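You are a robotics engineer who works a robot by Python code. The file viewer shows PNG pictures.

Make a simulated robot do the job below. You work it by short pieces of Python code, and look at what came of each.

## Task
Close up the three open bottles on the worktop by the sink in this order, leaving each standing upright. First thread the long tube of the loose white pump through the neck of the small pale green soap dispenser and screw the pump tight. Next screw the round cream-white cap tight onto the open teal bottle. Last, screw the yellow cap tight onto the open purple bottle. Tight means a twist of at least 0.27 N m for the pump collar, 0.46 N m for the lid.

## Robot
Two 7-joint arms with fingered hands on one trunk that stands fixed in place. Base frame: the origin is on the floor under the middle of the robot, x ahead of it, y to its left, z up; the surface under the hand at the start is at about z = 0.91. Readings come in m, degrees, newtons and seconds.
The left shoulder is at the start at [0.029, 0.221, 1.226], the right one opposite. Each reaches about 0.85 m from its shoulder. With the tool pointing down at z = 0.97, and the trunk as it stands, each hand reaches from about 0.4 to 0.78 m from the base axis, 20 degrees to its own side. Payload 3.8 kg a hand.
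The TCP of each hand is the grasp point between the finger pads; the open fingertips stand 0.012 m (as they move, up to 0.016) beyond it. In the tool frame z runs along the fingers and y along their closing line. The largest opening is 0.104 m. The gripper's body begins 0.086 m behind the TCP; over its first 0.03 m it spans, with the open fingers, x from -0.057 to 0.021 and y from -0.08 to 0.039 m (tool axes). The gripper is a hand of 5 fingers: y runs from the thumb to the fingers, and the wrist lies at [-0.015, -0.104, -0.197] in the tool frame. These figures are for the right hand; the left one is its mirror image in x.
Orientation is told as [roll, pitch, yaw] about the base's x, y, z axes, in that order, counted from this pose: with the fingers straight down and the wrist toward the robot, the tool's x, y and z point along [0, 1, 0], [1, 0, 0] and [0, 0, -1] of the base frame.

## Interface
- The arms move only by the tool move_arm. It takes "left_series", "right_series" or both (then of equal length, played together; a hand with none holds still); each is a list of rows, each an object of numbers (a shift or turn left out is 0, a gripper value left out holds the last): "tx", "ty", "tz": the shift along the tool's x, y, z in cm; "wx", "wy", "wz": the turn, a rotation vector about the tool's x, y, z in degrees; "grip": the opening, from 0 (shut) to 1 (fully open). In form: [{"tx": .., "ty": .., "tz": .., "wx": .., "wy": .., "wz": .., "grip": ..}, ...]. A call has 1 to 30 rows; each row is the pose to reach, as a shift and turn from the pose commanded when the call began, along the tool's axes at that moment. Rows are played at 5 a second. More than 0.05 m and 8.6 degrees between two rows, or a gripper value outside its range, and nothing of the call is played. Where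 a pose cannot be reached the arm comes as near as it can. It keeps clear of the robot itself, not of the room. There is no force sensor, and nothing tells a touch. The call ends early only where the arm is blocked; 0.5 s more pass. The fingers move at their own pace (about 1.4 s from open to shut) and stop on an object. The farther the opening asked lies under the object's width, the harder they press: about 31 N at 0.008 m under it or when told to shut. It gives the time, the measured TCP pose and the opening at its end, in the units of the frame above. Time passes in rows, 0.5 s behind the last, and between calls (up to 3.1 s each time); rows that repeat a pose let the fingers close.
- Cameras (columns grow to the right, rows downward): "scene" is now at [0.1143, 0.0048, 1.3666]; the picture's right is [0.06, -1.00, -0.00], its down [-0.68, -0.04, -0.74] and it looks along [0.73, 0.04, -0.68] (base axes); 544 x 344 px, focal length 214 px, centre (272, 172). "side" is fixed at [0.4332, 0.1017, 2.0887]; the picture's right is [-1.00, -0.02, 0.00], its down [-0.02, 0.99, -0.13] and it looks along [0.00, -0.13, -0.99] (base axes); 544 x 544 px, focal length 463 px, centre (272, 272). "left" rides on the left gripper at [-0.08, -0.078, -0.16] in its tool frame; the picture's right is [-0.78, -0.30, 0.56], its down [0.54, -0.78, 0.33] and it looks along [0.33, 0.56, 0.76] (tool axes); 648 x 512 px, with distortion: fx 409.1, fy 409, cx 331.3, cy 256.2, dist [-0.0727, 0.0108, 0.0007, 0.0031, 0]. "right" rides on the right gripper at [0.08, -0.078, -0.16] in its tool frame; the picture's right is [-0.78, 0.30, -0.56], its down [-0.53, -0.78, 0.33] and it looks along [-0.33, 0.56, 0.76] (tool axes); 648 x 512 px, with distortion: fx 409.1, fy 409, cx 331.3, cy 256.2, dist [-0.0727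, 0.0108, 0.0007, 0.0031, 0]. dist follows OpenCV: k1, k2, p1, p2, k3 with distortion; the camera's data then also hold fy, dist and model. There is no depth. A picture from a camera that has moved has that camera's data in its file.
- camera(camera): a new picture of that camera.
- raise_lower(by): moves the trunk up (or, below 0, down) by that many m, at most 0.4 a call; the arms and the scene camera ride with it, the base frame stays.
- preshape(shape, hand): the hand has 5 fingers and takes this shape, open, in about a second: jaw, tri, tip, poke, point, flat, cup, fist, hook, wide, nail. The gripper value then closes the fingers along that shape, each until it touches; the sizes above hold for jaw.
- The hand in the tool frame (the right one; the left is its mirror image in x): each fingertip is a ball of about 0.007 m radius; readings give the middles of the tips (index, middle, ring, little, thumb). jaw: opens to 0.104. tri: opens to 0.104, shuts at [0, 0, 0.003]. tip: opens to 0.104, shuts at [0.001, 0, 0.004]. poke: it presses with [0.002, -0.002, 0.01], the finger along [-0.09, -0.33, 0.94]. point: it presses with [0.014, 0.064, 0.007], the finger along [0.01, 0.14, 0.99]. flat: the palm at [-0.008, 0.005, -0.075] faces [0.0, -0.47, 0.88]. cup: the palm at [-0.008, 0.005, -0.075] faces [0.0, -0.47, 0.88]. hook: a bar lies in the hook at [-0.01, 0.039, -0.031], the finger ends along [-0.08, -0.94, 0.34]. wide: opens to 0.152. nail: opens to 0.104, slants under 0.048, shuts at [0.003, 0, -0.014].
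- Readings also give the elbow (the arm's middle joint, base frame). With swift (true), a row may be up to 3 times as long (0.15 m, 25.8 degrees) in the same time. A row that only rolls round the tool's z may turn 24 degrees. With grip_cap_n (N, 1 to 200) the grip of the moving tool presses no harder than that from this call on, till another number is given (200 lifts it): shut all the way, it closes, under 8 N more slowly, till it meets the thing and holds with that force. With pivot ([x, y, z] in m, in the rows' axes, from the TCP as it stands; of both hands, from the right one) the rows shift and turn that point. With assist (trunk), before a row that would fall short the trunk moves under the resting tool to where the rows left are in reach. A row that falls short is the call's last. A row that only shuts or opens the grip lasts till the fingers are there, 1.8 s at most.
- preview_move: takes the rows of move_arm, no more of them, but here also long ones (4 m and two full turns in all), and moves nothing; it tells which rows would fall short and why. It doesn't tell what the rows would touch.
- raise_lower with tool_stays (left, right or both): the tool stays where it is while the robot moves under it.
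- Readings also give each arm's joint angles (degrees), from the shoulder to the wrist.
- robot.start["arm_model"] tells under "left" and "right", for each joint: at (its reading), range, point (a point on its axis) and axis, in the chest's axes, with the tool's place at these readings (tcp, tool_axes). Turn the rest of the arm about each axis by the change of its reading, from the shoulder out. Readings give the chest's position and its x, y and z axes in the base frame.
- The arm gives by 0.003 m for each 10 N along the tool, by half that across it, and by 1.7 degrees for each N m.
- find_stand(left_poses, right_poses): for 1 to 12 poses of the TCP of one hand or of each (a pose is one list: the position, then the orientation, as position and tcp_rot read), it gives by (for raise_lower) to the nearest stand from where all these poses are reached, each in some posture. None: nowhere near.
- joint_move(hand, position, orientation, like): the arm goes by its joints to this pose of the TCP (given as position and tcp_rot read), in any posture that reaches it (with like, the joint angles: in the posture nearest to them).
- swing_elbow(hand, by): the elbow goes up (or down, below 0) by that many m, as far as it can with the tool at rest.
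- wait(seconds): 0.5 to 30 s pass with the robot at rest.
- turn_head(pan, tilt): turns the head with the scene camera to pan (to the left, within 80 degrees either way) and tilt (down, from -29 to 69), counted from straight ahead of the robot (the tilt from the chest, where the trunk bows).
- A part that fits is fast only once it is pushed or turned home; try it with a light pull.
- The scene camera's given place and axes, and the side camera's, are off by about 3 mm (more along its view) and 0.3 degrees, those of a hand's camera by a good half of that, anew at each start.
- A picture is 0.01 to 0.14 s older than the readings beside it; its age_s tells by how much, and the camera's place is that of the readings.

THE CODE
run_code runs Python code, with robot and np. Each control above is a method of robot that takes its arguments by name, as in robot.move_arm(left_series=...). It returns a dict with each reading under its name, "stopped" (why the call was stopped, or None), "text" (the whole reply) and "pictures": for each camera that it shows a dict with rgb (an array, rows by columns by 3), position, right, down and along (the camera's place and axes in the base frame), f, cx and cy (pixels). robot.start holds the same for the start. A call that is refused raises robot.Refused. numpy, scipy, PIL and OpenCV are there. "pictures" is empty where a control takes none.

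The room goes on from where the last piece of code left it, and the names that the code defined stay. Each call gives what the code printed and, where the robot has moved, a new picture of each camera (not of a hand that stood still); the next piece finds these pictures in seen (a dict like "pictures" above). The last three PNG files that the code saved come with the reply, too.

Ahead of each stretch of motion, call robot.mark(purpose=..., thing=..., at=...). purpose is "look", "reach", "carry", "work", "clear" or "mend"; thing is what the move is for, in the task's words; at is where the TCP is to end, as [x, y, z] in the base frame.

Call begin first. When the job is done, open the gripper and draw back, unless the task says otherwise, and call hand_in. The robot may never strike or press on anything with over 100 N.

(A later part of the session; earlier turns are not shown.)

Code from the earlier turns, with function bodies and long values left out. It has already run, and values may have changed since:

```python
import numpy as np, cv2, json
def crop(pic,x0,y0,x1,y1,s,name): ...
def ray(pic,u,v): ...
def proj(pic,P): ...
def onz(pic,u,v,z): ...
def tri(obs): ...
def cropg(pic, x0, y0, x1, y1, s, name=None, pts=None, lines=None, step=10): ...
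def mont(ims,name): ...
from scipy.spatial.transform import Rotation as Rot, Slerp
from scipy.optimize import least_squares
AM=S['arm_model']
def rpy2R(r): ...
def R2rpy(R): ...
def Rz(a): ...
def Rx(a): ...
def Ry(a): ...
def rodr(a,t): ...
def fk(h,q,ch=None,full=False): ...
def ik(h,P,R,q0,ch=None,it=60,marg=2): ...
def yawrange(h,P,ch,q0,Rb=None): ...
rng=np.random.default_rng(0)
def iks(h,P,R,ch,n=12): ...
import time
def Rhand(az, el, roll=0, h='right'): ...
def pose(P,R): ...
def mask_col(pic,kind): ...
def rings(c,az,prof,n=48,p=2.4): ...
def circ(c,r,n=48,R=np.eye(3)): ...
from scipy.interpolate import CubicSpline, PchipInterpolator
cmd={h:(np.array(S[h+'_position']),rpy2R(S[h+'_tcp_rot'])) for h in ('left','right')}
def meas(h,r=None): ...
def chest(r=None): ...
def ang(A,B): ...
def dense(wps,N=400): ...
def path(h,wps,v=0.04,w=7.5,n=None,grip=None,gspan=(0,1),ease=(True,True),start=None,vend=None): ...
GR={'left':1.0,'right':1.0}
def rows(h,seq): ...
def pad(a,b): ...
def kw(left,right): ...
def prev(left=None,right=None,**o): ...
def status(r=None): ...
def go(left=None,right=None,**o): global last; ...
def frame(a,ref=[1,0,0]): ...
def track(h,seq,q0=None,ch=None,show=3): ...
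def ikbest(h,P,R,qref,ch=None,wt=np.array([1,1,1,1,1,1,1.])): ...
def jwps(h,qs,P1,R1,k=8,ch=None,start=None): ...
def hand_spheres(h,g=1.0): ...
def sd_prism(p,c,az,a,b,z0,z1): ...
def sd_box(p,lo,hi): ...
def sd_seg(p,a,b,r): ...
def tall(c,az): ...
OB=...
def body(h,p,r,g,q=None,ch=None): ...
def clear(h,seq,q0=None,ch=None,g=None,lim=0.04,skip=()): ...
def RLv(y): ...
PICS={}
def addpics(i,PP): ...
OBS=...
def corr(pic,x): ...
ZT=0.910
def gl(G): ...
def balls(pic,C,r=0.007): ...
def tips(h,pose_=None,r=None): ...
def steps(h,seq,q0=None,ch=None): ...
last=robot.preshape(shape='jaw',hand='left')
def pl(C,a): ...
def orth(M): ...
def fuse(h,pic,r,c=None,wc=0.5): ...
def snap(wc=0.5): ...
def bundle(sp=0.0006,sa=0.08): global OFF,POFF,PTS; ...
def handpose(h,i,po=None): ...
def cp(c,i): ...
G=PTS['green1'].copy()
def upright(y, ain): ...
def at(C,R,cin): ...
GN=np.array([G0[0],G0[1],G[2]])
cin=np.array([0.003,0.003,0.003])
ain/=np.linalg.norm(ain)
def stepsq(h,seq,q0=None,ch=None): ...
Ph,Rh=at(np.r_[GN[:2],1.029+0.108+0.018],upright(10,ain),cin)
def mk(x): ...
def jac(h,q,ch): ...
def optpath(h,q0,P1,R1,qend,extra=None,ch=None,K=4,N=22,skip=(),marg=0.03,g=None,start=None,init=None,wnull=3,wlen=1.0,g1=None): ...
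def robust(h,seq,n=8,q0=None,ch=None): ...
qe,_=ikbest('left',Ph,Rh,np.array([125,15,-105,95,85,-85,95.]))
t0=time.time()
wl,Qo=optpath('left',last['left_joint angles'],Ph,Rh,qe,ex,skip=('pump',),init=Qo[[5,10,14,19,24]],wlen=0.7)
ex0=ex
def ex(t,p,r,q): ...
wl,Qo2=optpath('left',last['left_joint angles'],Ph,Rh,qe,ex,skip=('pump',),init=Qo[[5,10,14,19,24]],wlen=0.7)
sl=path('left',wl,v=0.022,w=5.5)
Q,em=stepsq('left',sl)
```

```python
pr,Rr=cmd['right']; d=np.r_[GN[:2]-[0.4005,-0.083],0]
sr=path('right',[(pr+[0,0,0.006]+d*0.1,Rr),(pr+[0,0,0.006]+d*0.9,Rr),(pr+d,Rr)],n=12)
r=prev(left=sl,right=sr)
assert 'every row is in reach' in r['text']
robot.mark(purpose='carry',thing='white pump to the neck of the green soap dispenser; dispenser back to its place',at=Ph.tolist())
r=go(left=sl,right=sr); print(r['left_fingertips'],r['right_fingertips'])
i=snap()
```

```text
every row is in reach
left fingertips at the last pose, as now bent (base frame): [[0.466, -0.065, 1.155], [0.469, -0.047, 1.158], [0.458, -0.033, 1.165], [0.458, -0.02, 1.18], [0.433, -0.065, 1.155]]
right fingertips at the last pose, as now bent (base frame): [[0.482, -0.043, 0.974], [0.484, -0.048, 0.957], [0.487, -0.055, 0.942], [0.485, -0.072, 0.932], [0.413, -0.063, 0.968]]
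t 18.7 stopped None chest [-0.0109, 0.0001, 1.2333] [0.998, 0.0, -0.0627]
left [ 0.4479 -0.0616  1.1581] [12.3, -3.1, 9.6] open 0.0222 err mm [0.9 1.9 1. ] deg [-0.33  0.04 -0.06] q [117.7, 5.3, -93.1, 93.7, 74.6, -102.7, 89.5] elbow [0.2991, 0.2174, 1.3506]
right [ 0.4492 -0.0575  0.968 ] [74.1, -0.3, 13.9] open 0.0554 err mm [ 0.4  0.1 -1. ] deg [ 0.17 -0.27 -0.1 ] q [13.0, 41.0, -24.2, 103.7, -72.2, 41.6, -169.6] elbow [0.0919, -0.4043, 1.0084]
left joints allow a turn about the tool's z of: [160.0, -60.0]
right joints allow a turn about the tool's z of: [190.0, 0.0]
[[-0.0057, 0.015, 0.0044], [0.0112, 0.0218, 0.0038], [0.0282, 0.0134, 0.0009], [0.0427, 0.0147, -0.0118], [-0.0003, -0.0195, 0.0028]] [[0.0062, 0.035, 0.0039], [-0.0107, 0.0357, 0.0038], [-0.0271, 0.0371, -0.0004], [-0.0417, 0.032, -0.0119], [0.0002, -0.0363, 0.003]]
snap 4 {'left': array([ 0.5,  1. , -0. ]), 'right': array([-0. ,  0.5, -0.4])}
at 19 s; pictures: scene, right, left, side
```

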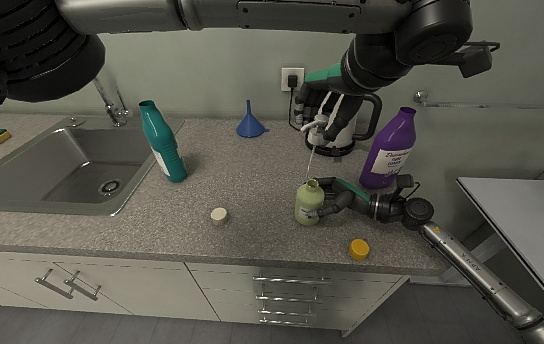

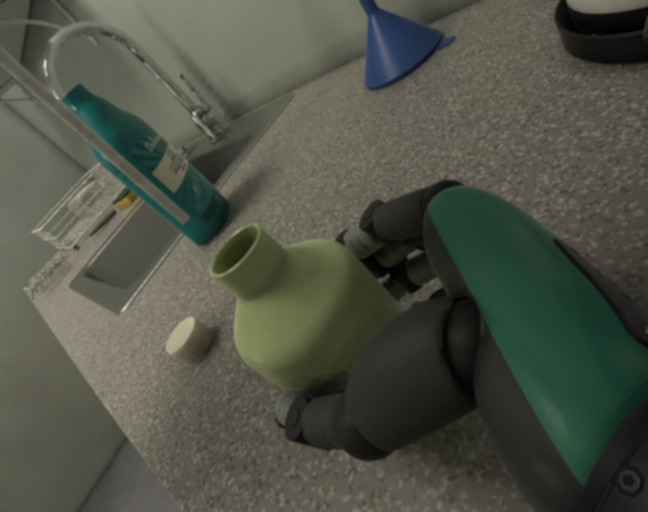

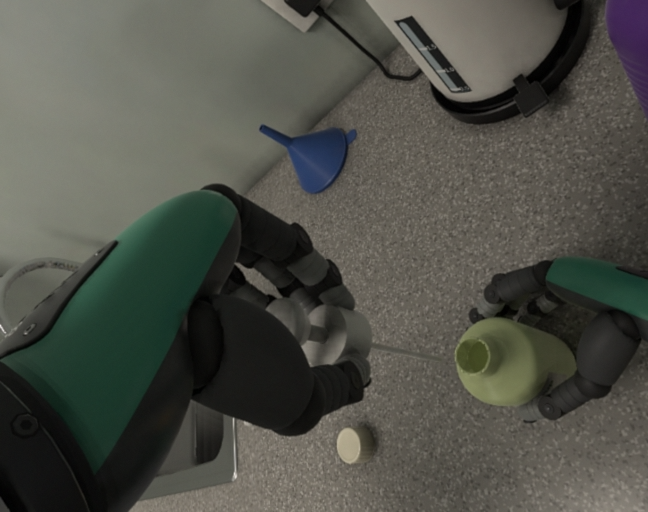

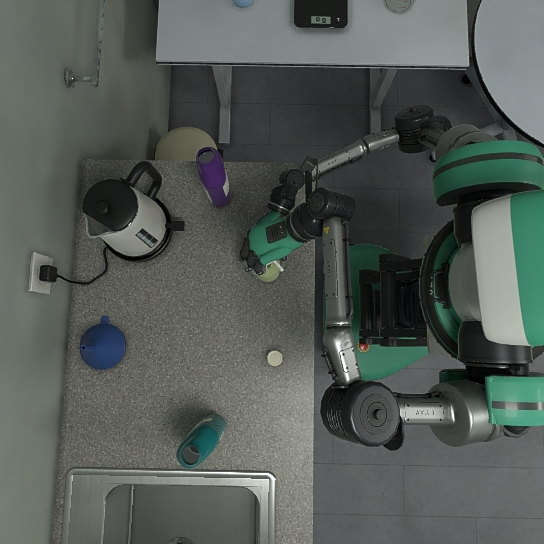

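```python
i=4
def enh(pic,gain=1.6):
    p=dict(pic); p['rgb']=np.clip(np.asarray(pic['rgb']).astype(float)*gain,0,255); return p
cropg(enh(PICS[('left',i)]),260,280,520,410,6,'a.png')
cropg(enh(PICS[('right',i)]),0,40,300,310,5,'b.png')
cropg(enh(PICS[('scene',i)]),285,100,345,230,9,'c.png')
```

```text
at 19 s; pictures: a.png, b.png, c.png
```

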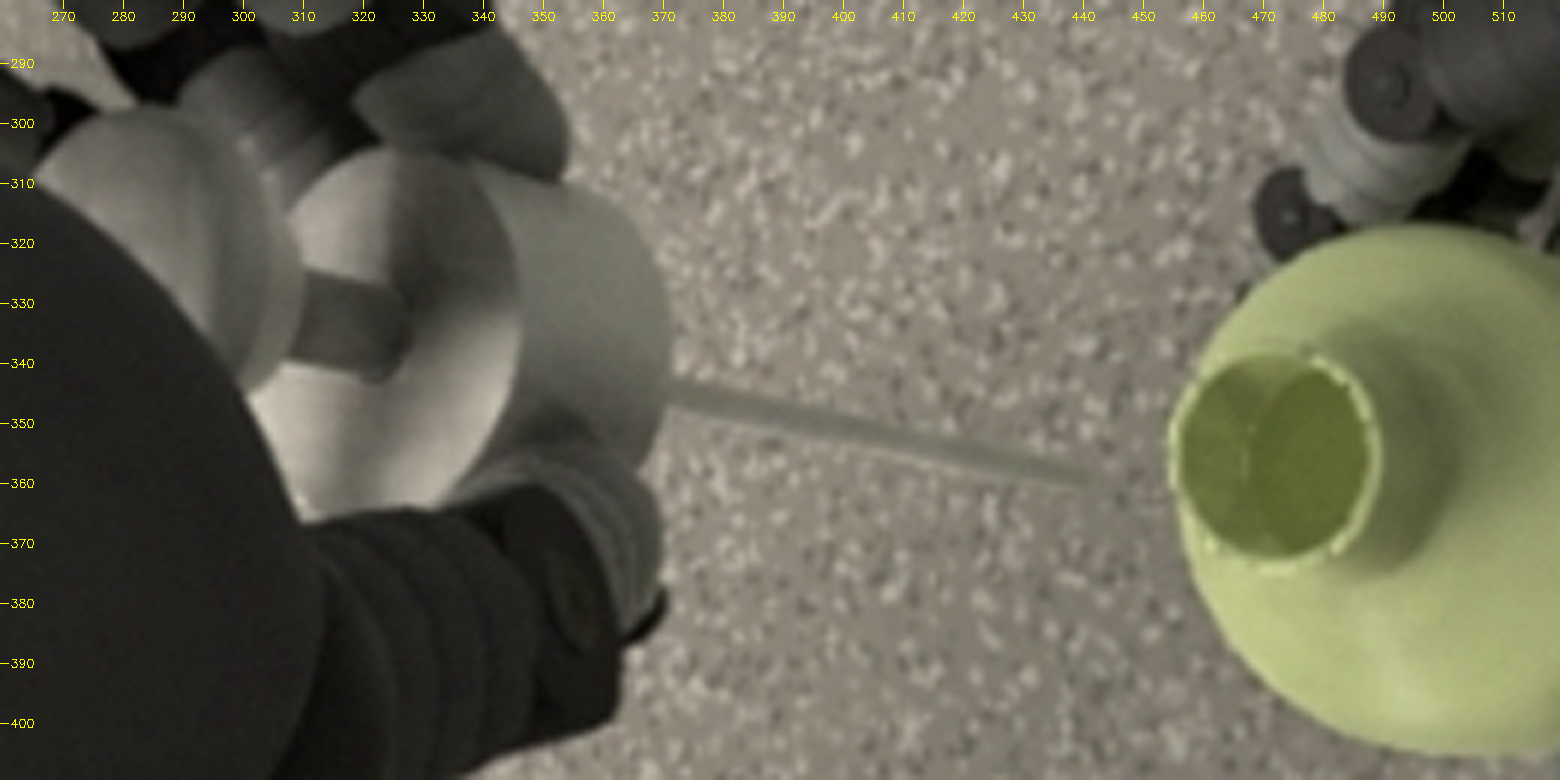

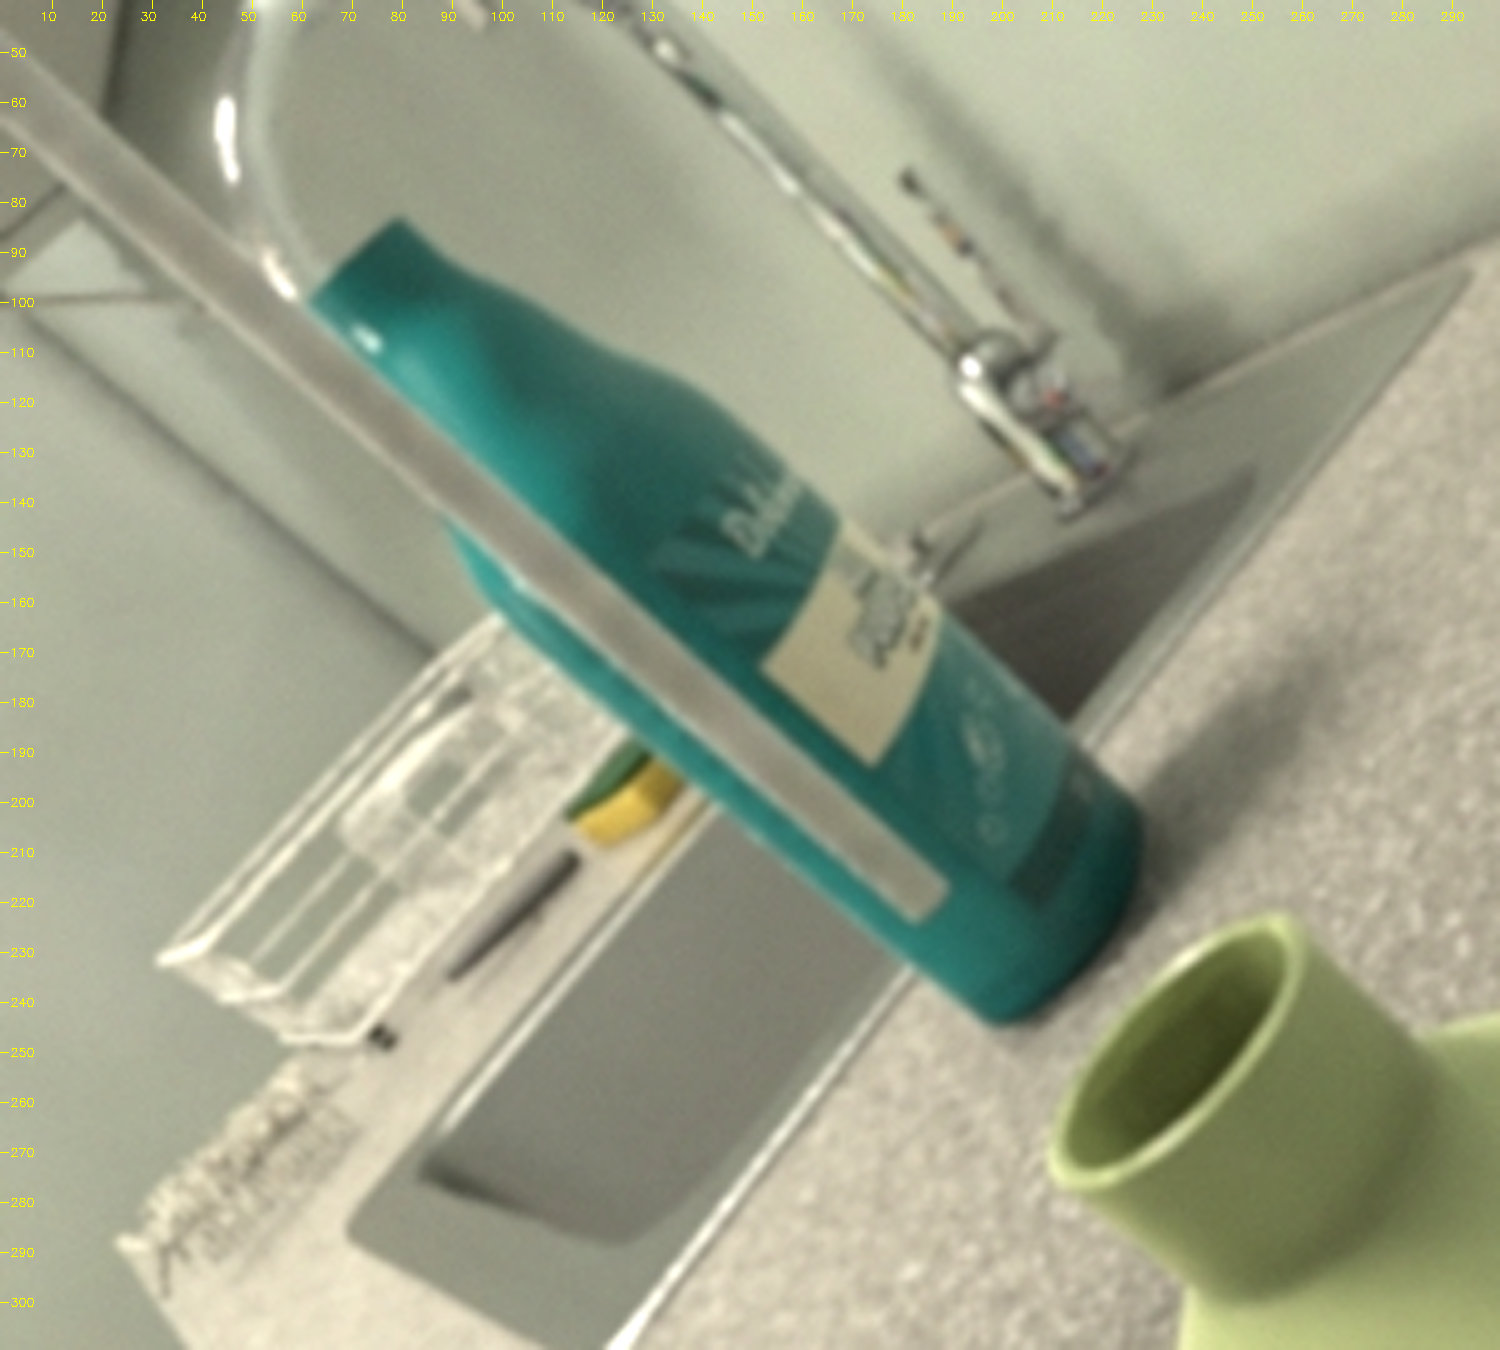

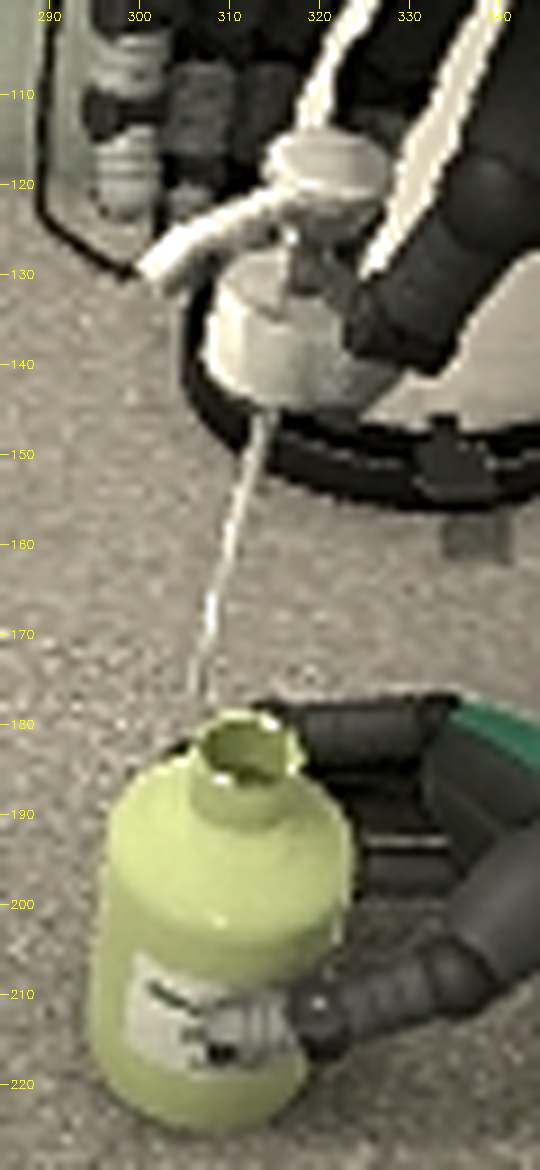

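```python
OBS['green2']=[('left',4,471.8,355.8),('right',4,235.2,249.8),('scene',4,311.8,182.6)]
OBS['teal']+=[('right',4,70.3,91.3)]
mont([cropg(PICS[('left',4)],250,115,280,140,10),cropg(PICS[('left',4)],328,418,385,472,7),cropg(PICS[('right',4)],158,310,220,372,7),cropg(PICS[('scene',4)],205,200,233,228,10),cropg(PICS[('scene',4)],346,235,374,265,10)],'a.png')
bundle()
def fitpump(obs_line,obs_pts,C,a):
    # obs_pts: (pic,s,u,v,sigma): point s along the axis from the collar's middle
    def f(x):
        c=x[:3]; d=a+frame(a,[0.9,0.1,0.1])[:,:2]@x[3:5]; d/=np.linalg.norm(d); r=[]
        for pic,u,v,sg in obs_line:
            o,w=ray(pic,u,v); n=np.cross(w,d); n/=np.linalg.norm(n); r.append(n@(c-o)/np.linalg.norm(c-o)*pic['f']/sg)
        for pic,s,u,v,sg in obs_pts: r+=list((proj(pic,c+d*s)[0]-[u,v])/sg)
        return np.array(r)
    s=least_squares(f,np.r_[C,0,0],x_scale=1e-3); x=s.x; d=a+frame(a,[0.9,0.1,0.1])[:,:2]@x[3:5]; print('res',s.fun.round(1))
    return x[:3],d/np.linalg.norm(d)
l,rr,s_=cp('left',4),cp('right',4),cp('scene',4)
Cw,aw=fitpump([(l,372,344.5,1),(l,400,350.5,1),(l,440,359.5,1),(rr,0,54.5,2),(rr,100,146,2),(s_,314,145.5,.5),(s_,310.2,160,.5),(s_,306.7,176,.5)],
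  [(l,-0.009,322.5,334.5,1),(rr,0.108,185.7,220.2,2),(s_,-0.009,317.7,131.4,.7),(s_,-0.0385,321.1,117,.7)],np.array([0.449,-0.059,1.155]),np.array([0,0,-1.]))
print(Cw,aw,Cw+0.108*aw,PTS['green2'])
p,R=handpose('left',4); print('in hand',R.T@(Cw-p),R.T@aw,(p-cmd['left'][0])*1000)
LL=pl(Cw,aw)+gl(PTS['green2'])
mont([cropg(enh(l),260,280,590,420,4,lines=LL)],'b.png'); mont([cropg(enh(s_),285,100,345,230,7,lines=LL),cropg(rr,140,180,420,420,4,lines=LL)],'c.png')
```

```text
cost 16.8
scene [-0.9  1.4  1.3] [-0.19 -0.13  0.05]
side [ 0.3 -0.  -1.4] [-0.1 -0.  -0.1]
left [ 0.8 -1.2 -0.7] [0.02 0.06 0.06]
right [-0.5 -0.4  3.4] [ 0.04  0.04 -0.15]
funnel [0.8565 0.1394 1.0354]
green0 [ 0.4491 -0.0591  1.0284]
green1 [ 0.3995 -0.0832  1.0292]
teal [0.5872 0.3398 1.1439]
purple [ 0.582  -0.2745  1.1427]
cream [0.4258 0.16   0.9338]
yellow [ 0.3556 -0.1697  0.9328]
tip [ 0.3667 -0.0351  0.9108]
collar [0.3659 0.0663 0.9492]
green2 [ 0.4494 -0.062   1.0294]
res [ 0.7  0.6 -0.3 -0.2 -0.6 -0.2 -0.4  0.8 -0.3  0.1  1.3  1.   0.2 -0.7
  0.7 -1.3]
[ 0.4489 -0.0559  1.1535] [ 0.0089  0.0773 -0.997 ] [ 0.4499 -0.0476  1.0459] [ 0.4494 -0.062   1.0294]
in hand [0.0054 0.0019 0.0051] [-0.141  -0.0327  0.9895] [0.9559 0.9578 0.1288]
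at 19 s; pictures: a.png, b.png, c.png
```

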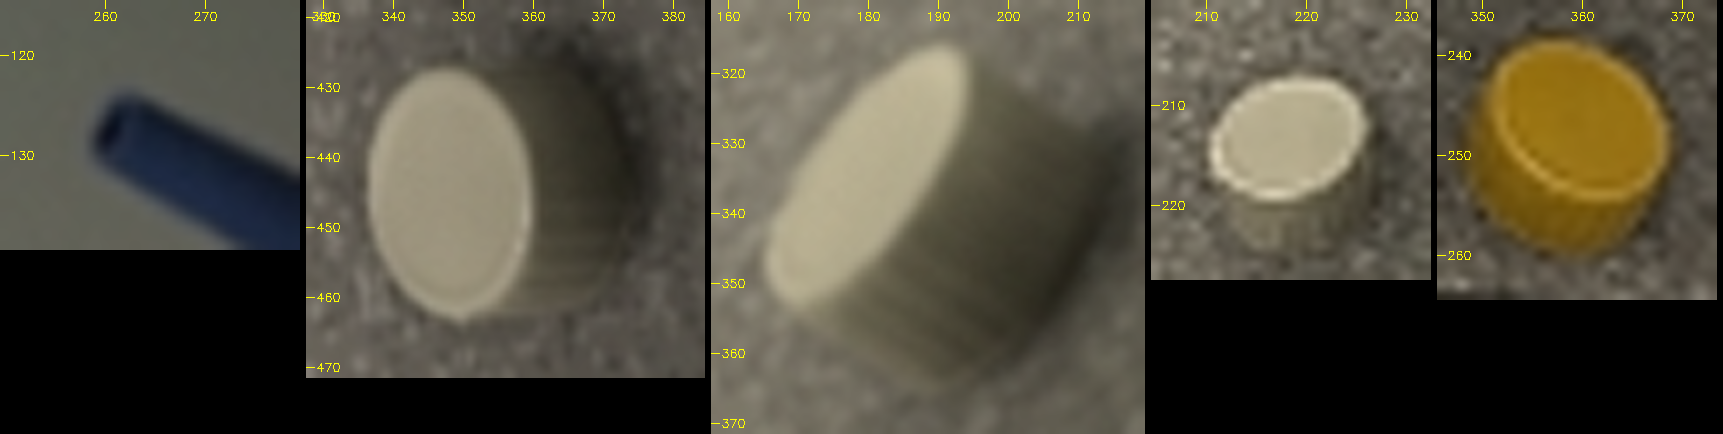

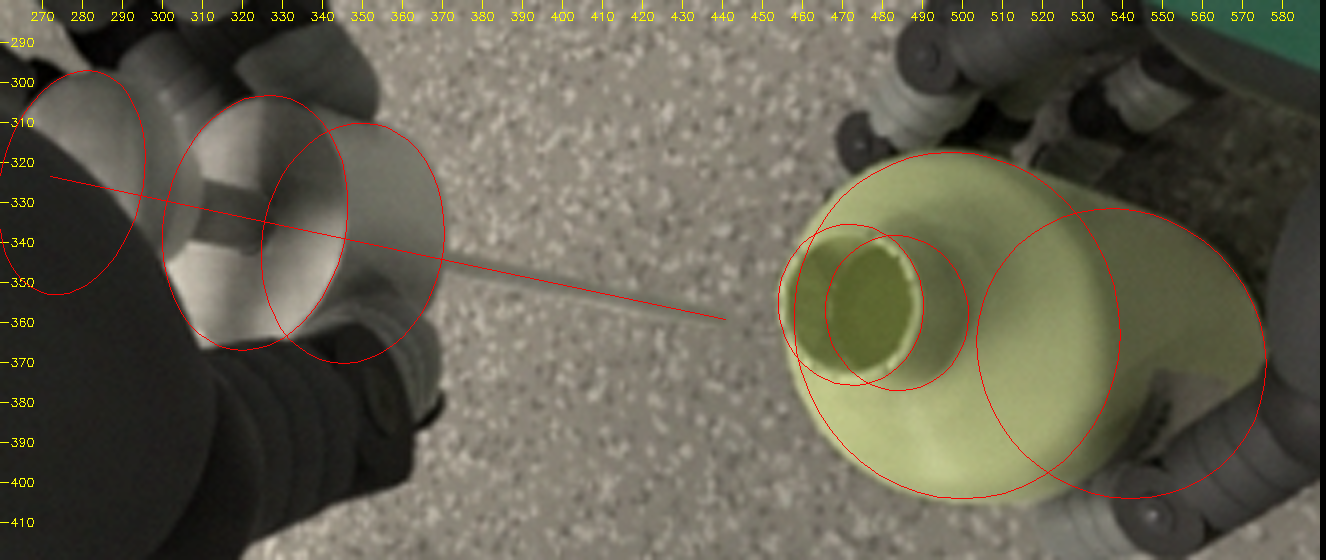

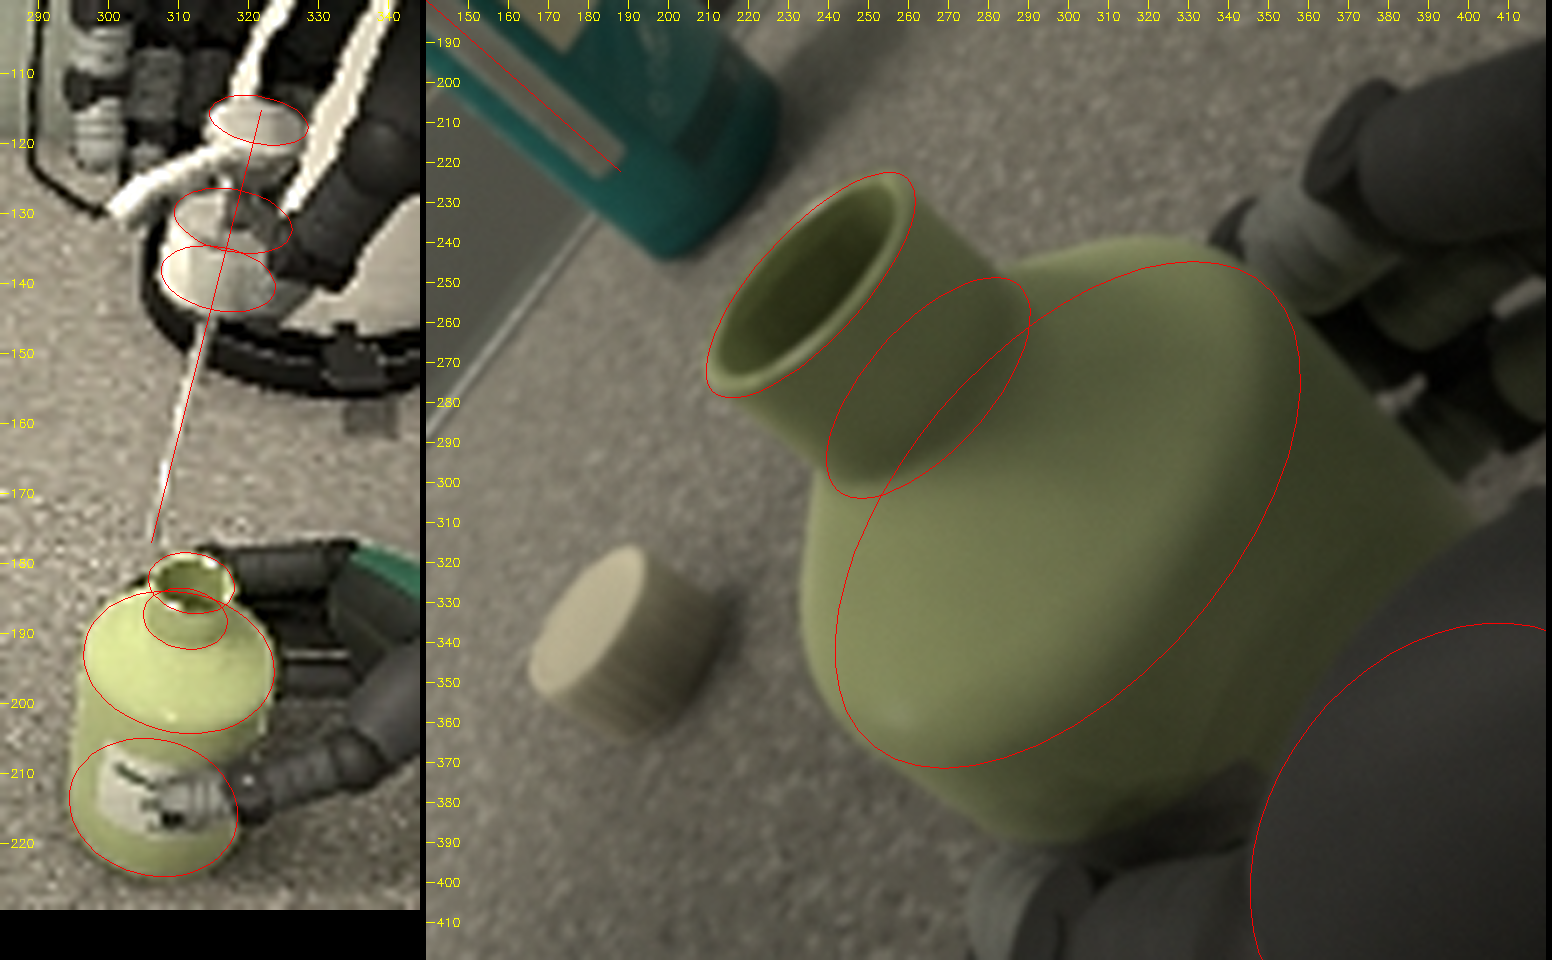

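```python
OBS['funnel']+=[('left',4,260.6,127.4)]
OBS['cream']+=[('left',4,348,445.2),('right',4,179.8,334.5),('scene',4,218.1,213.3)]
OBS['yellow']+=[('scene',4,359.8,246.5)]
bundle()
l,rr,s_=cp('left',4),cp('right',4),cp('scene',4)
Cw,aw=fitpump([(l,372,344.5,1),(l,400,350.5,1),(l,440,359.5,1),(rr,0,54.5,2),(rr,100,146,2),(s_,314,145.5,.5),(s_,310.2,160,.5),(s_,306.7,176,.5)],
  [(l,-0.009,322.5,334.5,1),(rr,0.108,185.7,220.2,2),(s_,-0.009,317.7,131.4,.7),(s_,-0.0385,321.1,117,.7)],Cw,aw)
p,R=handpose('left',4); print((p-cmd['left'][0])*1000)
cmd['left']=(p,cmd['left'][1]); R=cmd['left'][1]; cin=R.T@(Cw-p); ain=R.T@aw; print(cin,ain)
G=PTS['green2'].copy()
def PP(z,y): return at(np.r_[G[:2],z],upright(y,ain),cin)
w=[PP(1.150,12)]+[PP(1.150+(1.046-1.150)*t,12+38*t) for t in np.linspace(0.1,1,10)]
sl=path('left',w[:1],n=3,ease=(True,False))+path('left',w[1:],start=w[0],v=0.010,w=5,ease=(True,True))
Q,em=stepsq('left',sl)
for (p,r,g),q in zip(sl,Q[1:]): print((p+r@cin).round(4),(p+r@(cin+0.108*ain)).round(4),q.round(0))
r=prev(left=sl+[(*PP(1.026,y),None) for y in range(50,-170,-30)])
```

```text
cost 17.5
scene [-0.8  1.4  1.4] [-0.18 -0.13  0.06]
side [ 0.2 -0.  -1.6] [-0.1  -0.   -0.09]
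left [ 0.8 -1.3 -0.7] [0.   0.07 0.04]
right [-0.5 -0.4  3.5] [ 0.04  0.06 -0.14]
funnel [0.8567 0.1393 1.0352]
green0 [ 0.4491 -0.0592  1.0284]
green1 [ 0.3995 -0.0832  1.0292]
teal [0.5873 0.3398 1.1438]
purple [ 0.582  -0.2746  1.1426]
cream [0.4257 0.1601 0.9338]
yellow [ 0.3555 -0.1698  0.9327]
tip [ 0.3666 -0.0352  0.9108]
collar [0.3659 0.0663 0.9492]
green2 [ 0.4494 -0.0621  1.0295]
res [ 0.6  0.5 -0.3 -0.1 -0.5 -0.2 -0.4  0.9 -0.4  0.   1.2  1.1  0.2 -0.6
  0.8 -1.2]
[0.8926 0.9438 0.0552]
[0.0054 0.0018 0.005 ] [-0.1438 -0.0329  0.9891]
[ 0.4489 -0.0569  1.153 ] [ 0.4498 -0.0497  1.0453] [ 117.    5.  -93.   94.   75. -103.   90.]
[ 0.4491 -0.0594  1.1516] [ 0.4496 -0.0556  1.0436] [ 117.    5.  -93.   94.   75. -102.   91.]
[ 0.4494 -0.0621  1.15  ] [ 0.4494 -0.0621  1.042 ] [ 116.    6.  -92.   94.   75. -101.   93.]
[ 0.4494 -0.0621  1.148 ] [ 0.4494 -0.0621  1.04  ] [ 116.    6.  -92.   94.   75. -102.   94.]
[ 0.4494 -0.0621  1.1421] [ 0.4494 -0.0621  1.0341] [ 116.    5.  -93.   93.   75. -102.   96.]
[ 0.4494 -0.0621  1.1327] [ 0.4494 -0.0621  1.0247] [ 115.    4.  -94.   92.   75. -104.   99.]
[ 0.4494 -0.0621  1.1228] [ 0.4494 -0.0621  1.0148] [ 114.    2.  -95.   90.   75. -105.  102.]
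[ 0.4494 -0.0621  1.1129] [ 0.4494 -0.0621  1.0049] [ 113.    1.  -96.   89.   75. -106.  105.]
[ 0.4494 -0.0621  1.103 ] [ 0.4494 -0.0621  0.995 ] [ 112.   -0.  -96.   87.   76. -107.  108.]
[ 0.4494 -0.0621  1.093 ] [ 0.4494 -0.0621  0.985 ] [ 111.   -2.  -97.   85.   76. -108.  111.]
[ 0.4494 -0.0621  1.0831] [ 0.4494 -0.0621  0.9751] [ 110.   -3.  -98.   83.   77. -109.  114.]
[ 0.4494 -0.0621  1.0732] [ 0.4494 -0.0621  0.9652] [ 109.   -4.  -99.   81.   77. -110.  117.]
[ 0.4494 -0.0621  1.0633] [ 0.4494 -0.0621  0.9553] [ 108.   -5.  -99.   79.   78. -111.  120.]
[ 0.4494 -0.0621  1.0539] [ 0.4494 -0.0621  0.9459] [ 106.   -6. -100.   77.   78. -112.  122.]
[ 0.4494 -0.0621  1.048 ] [ 0.4494 -0.0621  0.94  ] [ 106.   -7. -100.   76.   78. -112.  124.]
[ 0.4494 -0.0621  1.046 ] [ 0.4494 -0.0621  0.938 ] [ 105.   -7. -100.   75.   78. -112.  124.]
every row is in reach
left fingertips at the last pose, as now bent (base frame): [[0.433, -0.056, 1.027], [0.432, -0.074, 1.029], [0.447, -0.086, 1.036], [0.45, -0.099, 1.05], [0.467, -0.049, 1.027]]
at 19 s; pictures: scene, side
```

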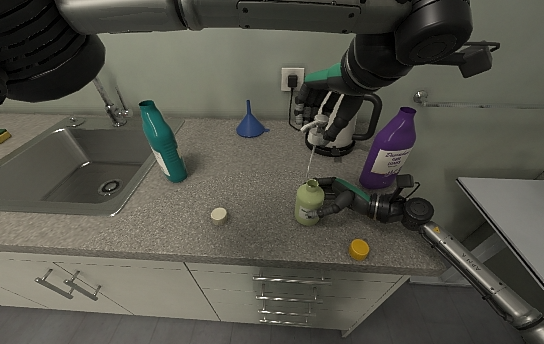

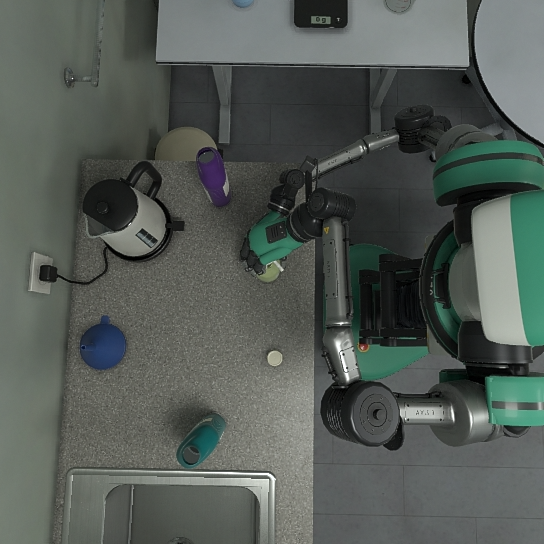

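```python
w=[PP(1.150,12)]+[PP(1.150+(1.046-1.150)*t,12+33*t) for t in np.linspace(0.1,1,10)]
sl=path('left',w[:1],n=3,ease=(True,False))+path('left',w[1:],start=w[0],v=0.010,w=5,ease=(True,True))
robot.mark(purpose='carry',thing="pump's long tube through the neck of the green soap dispenser",at=w[-1][0].tolist())
r=go(left=sl); print(r['left_fingertips'])
i=snap()
cropg(enh(PICS[('left',i)]),260,270,460,410,7,'a.png')
cropg(enh(PICS[('right',i)]),90,120,330,340,6,'b.png')
cropg(enh(PICS[('scene',i)]),285,145,345,230,12,'c.png')
```

```text
t 22.4 stopped None chest [-0.012, -0.0007, 1.2339] [0.9981, 0.0, -0.0623]
left [ 0.4528 -0.0675  1.0503] [8.2, -1.7, 44.6] open 0.0223 err mm [0.6 0.3 0.2] deg [-0.18  0.08 -0.27] q [103.7, -5.2, -98.1, 78.7, 74.2, -112.0, 120.7] elbow [0.3141, 0.164, 1.2748]
right [ 0.4492 -0.0573  0.9678] [74.1, -0.3, 13.9] open 0.0554 err mm [ 0.4  0.3 -1.2] deg [ 0.17 -0.27 -0.1 ] q [13.0, 41.0, -24.4, 103.5, -72.1, 41.5, -169.8] elbow [0.0922, -0.4041, 1.0111]
left joints allow a turn about the tool's z of: [200.0, -40.0]
[[-0.0056, 0.0162, 0.0027], [0.0112, 0.0218, 0.0038], [0.0282, 0.0134, 0.0009], [0.0427, 0.0147, -0.0118], [-0.0003, -0.0195, 0.0028]]
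snap 5 {'left': array([ 0.5,  0.3, -0.2]), 'right': array([-0. ,  0.6, -0.5])}
at 22 s; pictures: scene, left, side, a.png, b.png, c.png
```

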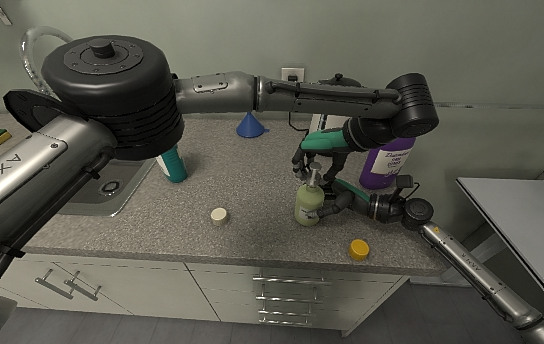

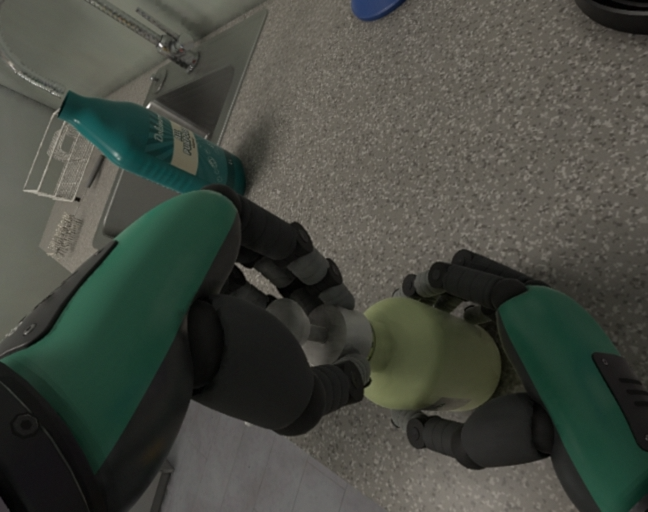

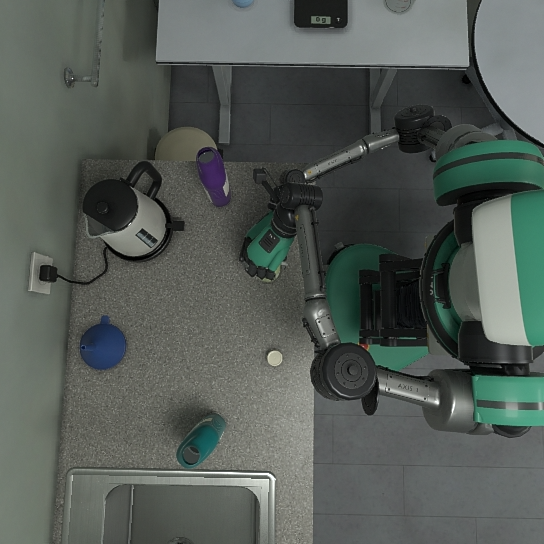

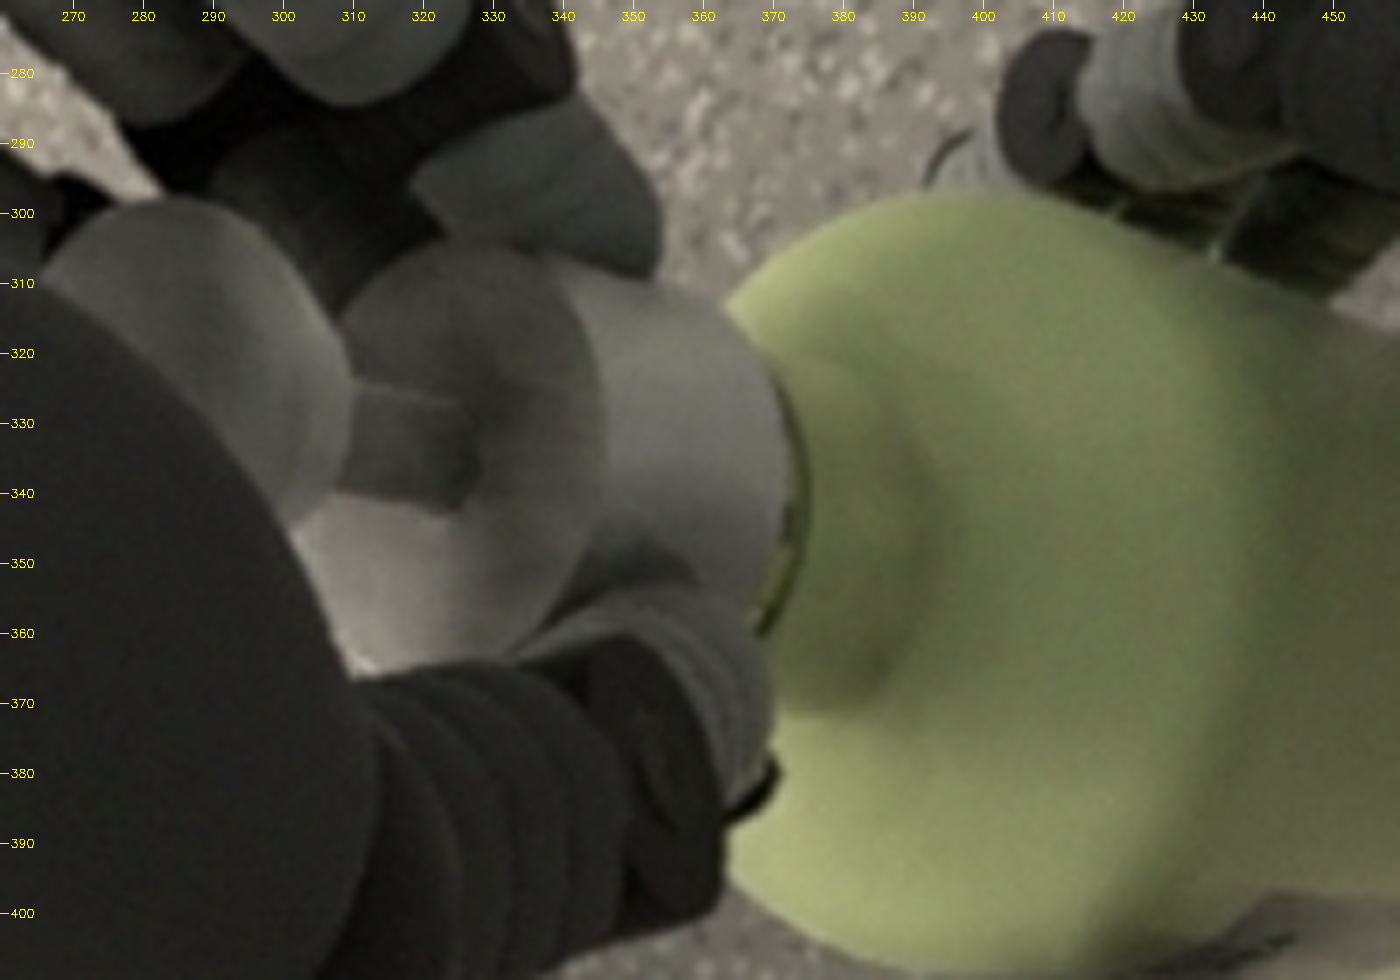

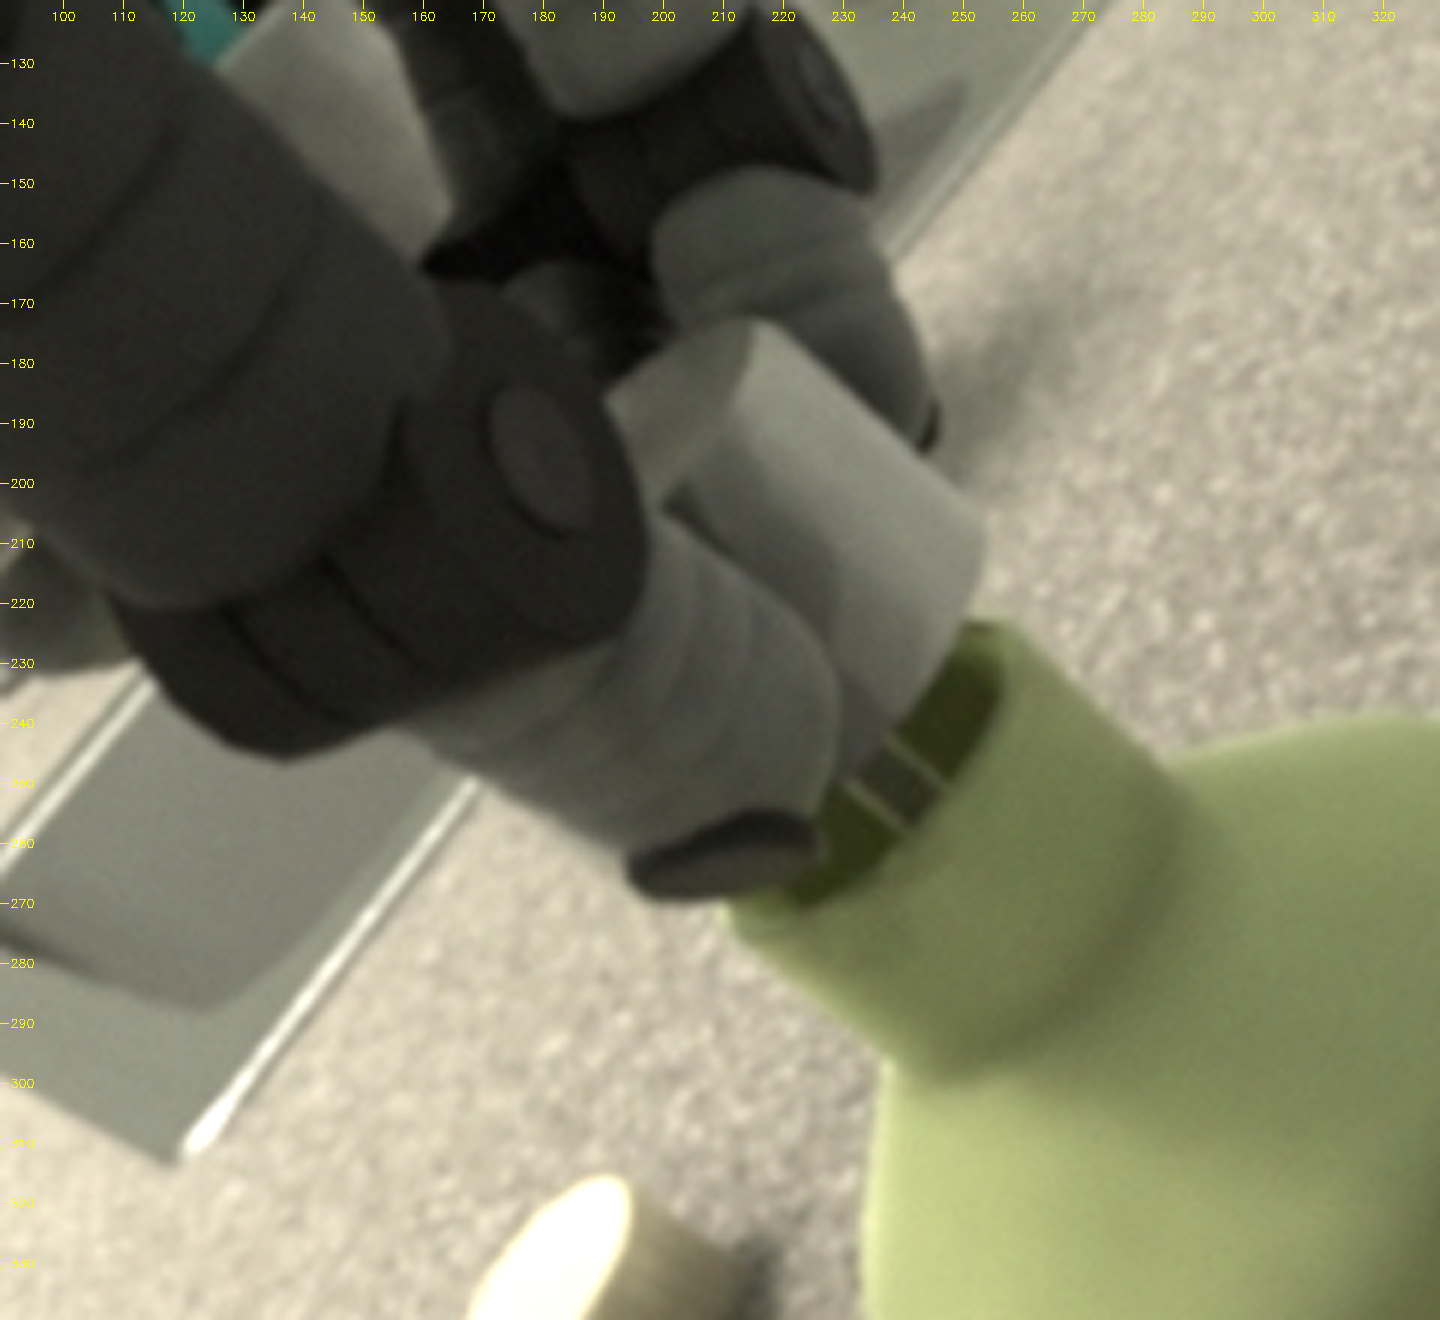

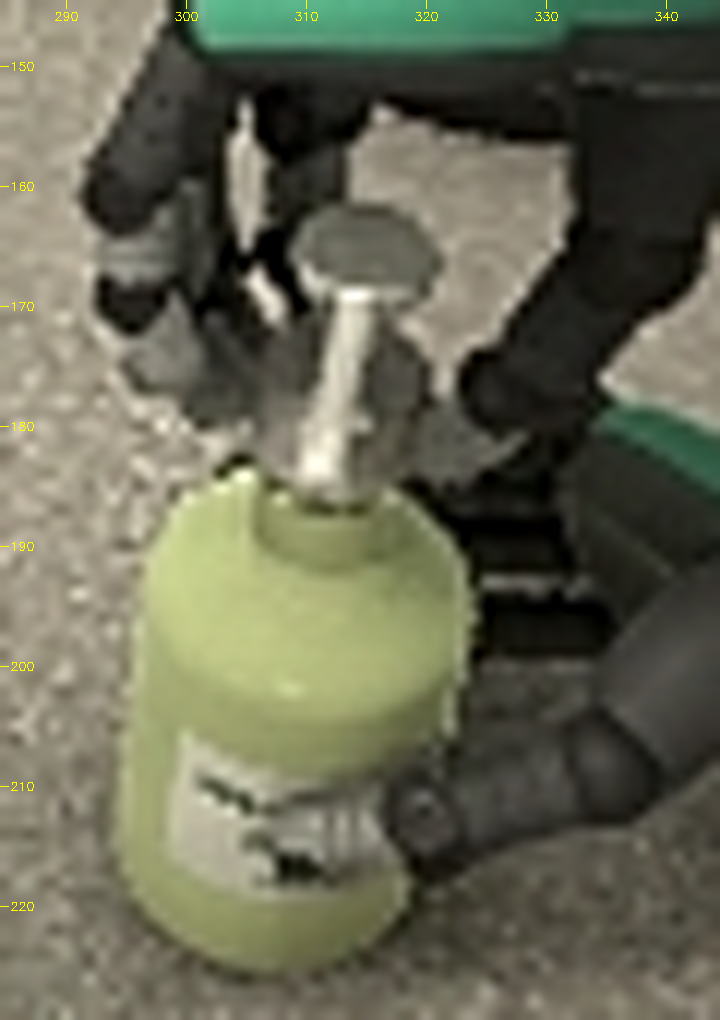

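```python
i=5
p,R=handpose('left',i); Cw=p+R@cin; aw=R@ain; print(Cw,aw,G)
def gl(G): return [circ(np.r_[G[:2],z],r) for z,r in ((ZT+0.002,0.031),(0.996,0.0315),(G[2]-0.0148,0.013),(G[2],0.013))]
LL=pl(Cw,aw)+gl(G)
cropg(enh(cp('left',i)),260,270,460,410,7,'a.png',lines=LL)
cropg(enh(cp('right',i)),130,150,330,330,7,'b.png',lines=LL)
cropg(enh(cp('scene',i)),285,145,345,230,12,'c.png',lines=LL)
```

```text
[ 0.4499 -0.0618  1.0458] [-0.0009 -0.002  -1.    ] [ 0.4494 -0.0621  1.0295]
at 22 s; pictures: a.png, b.png, c.png
```

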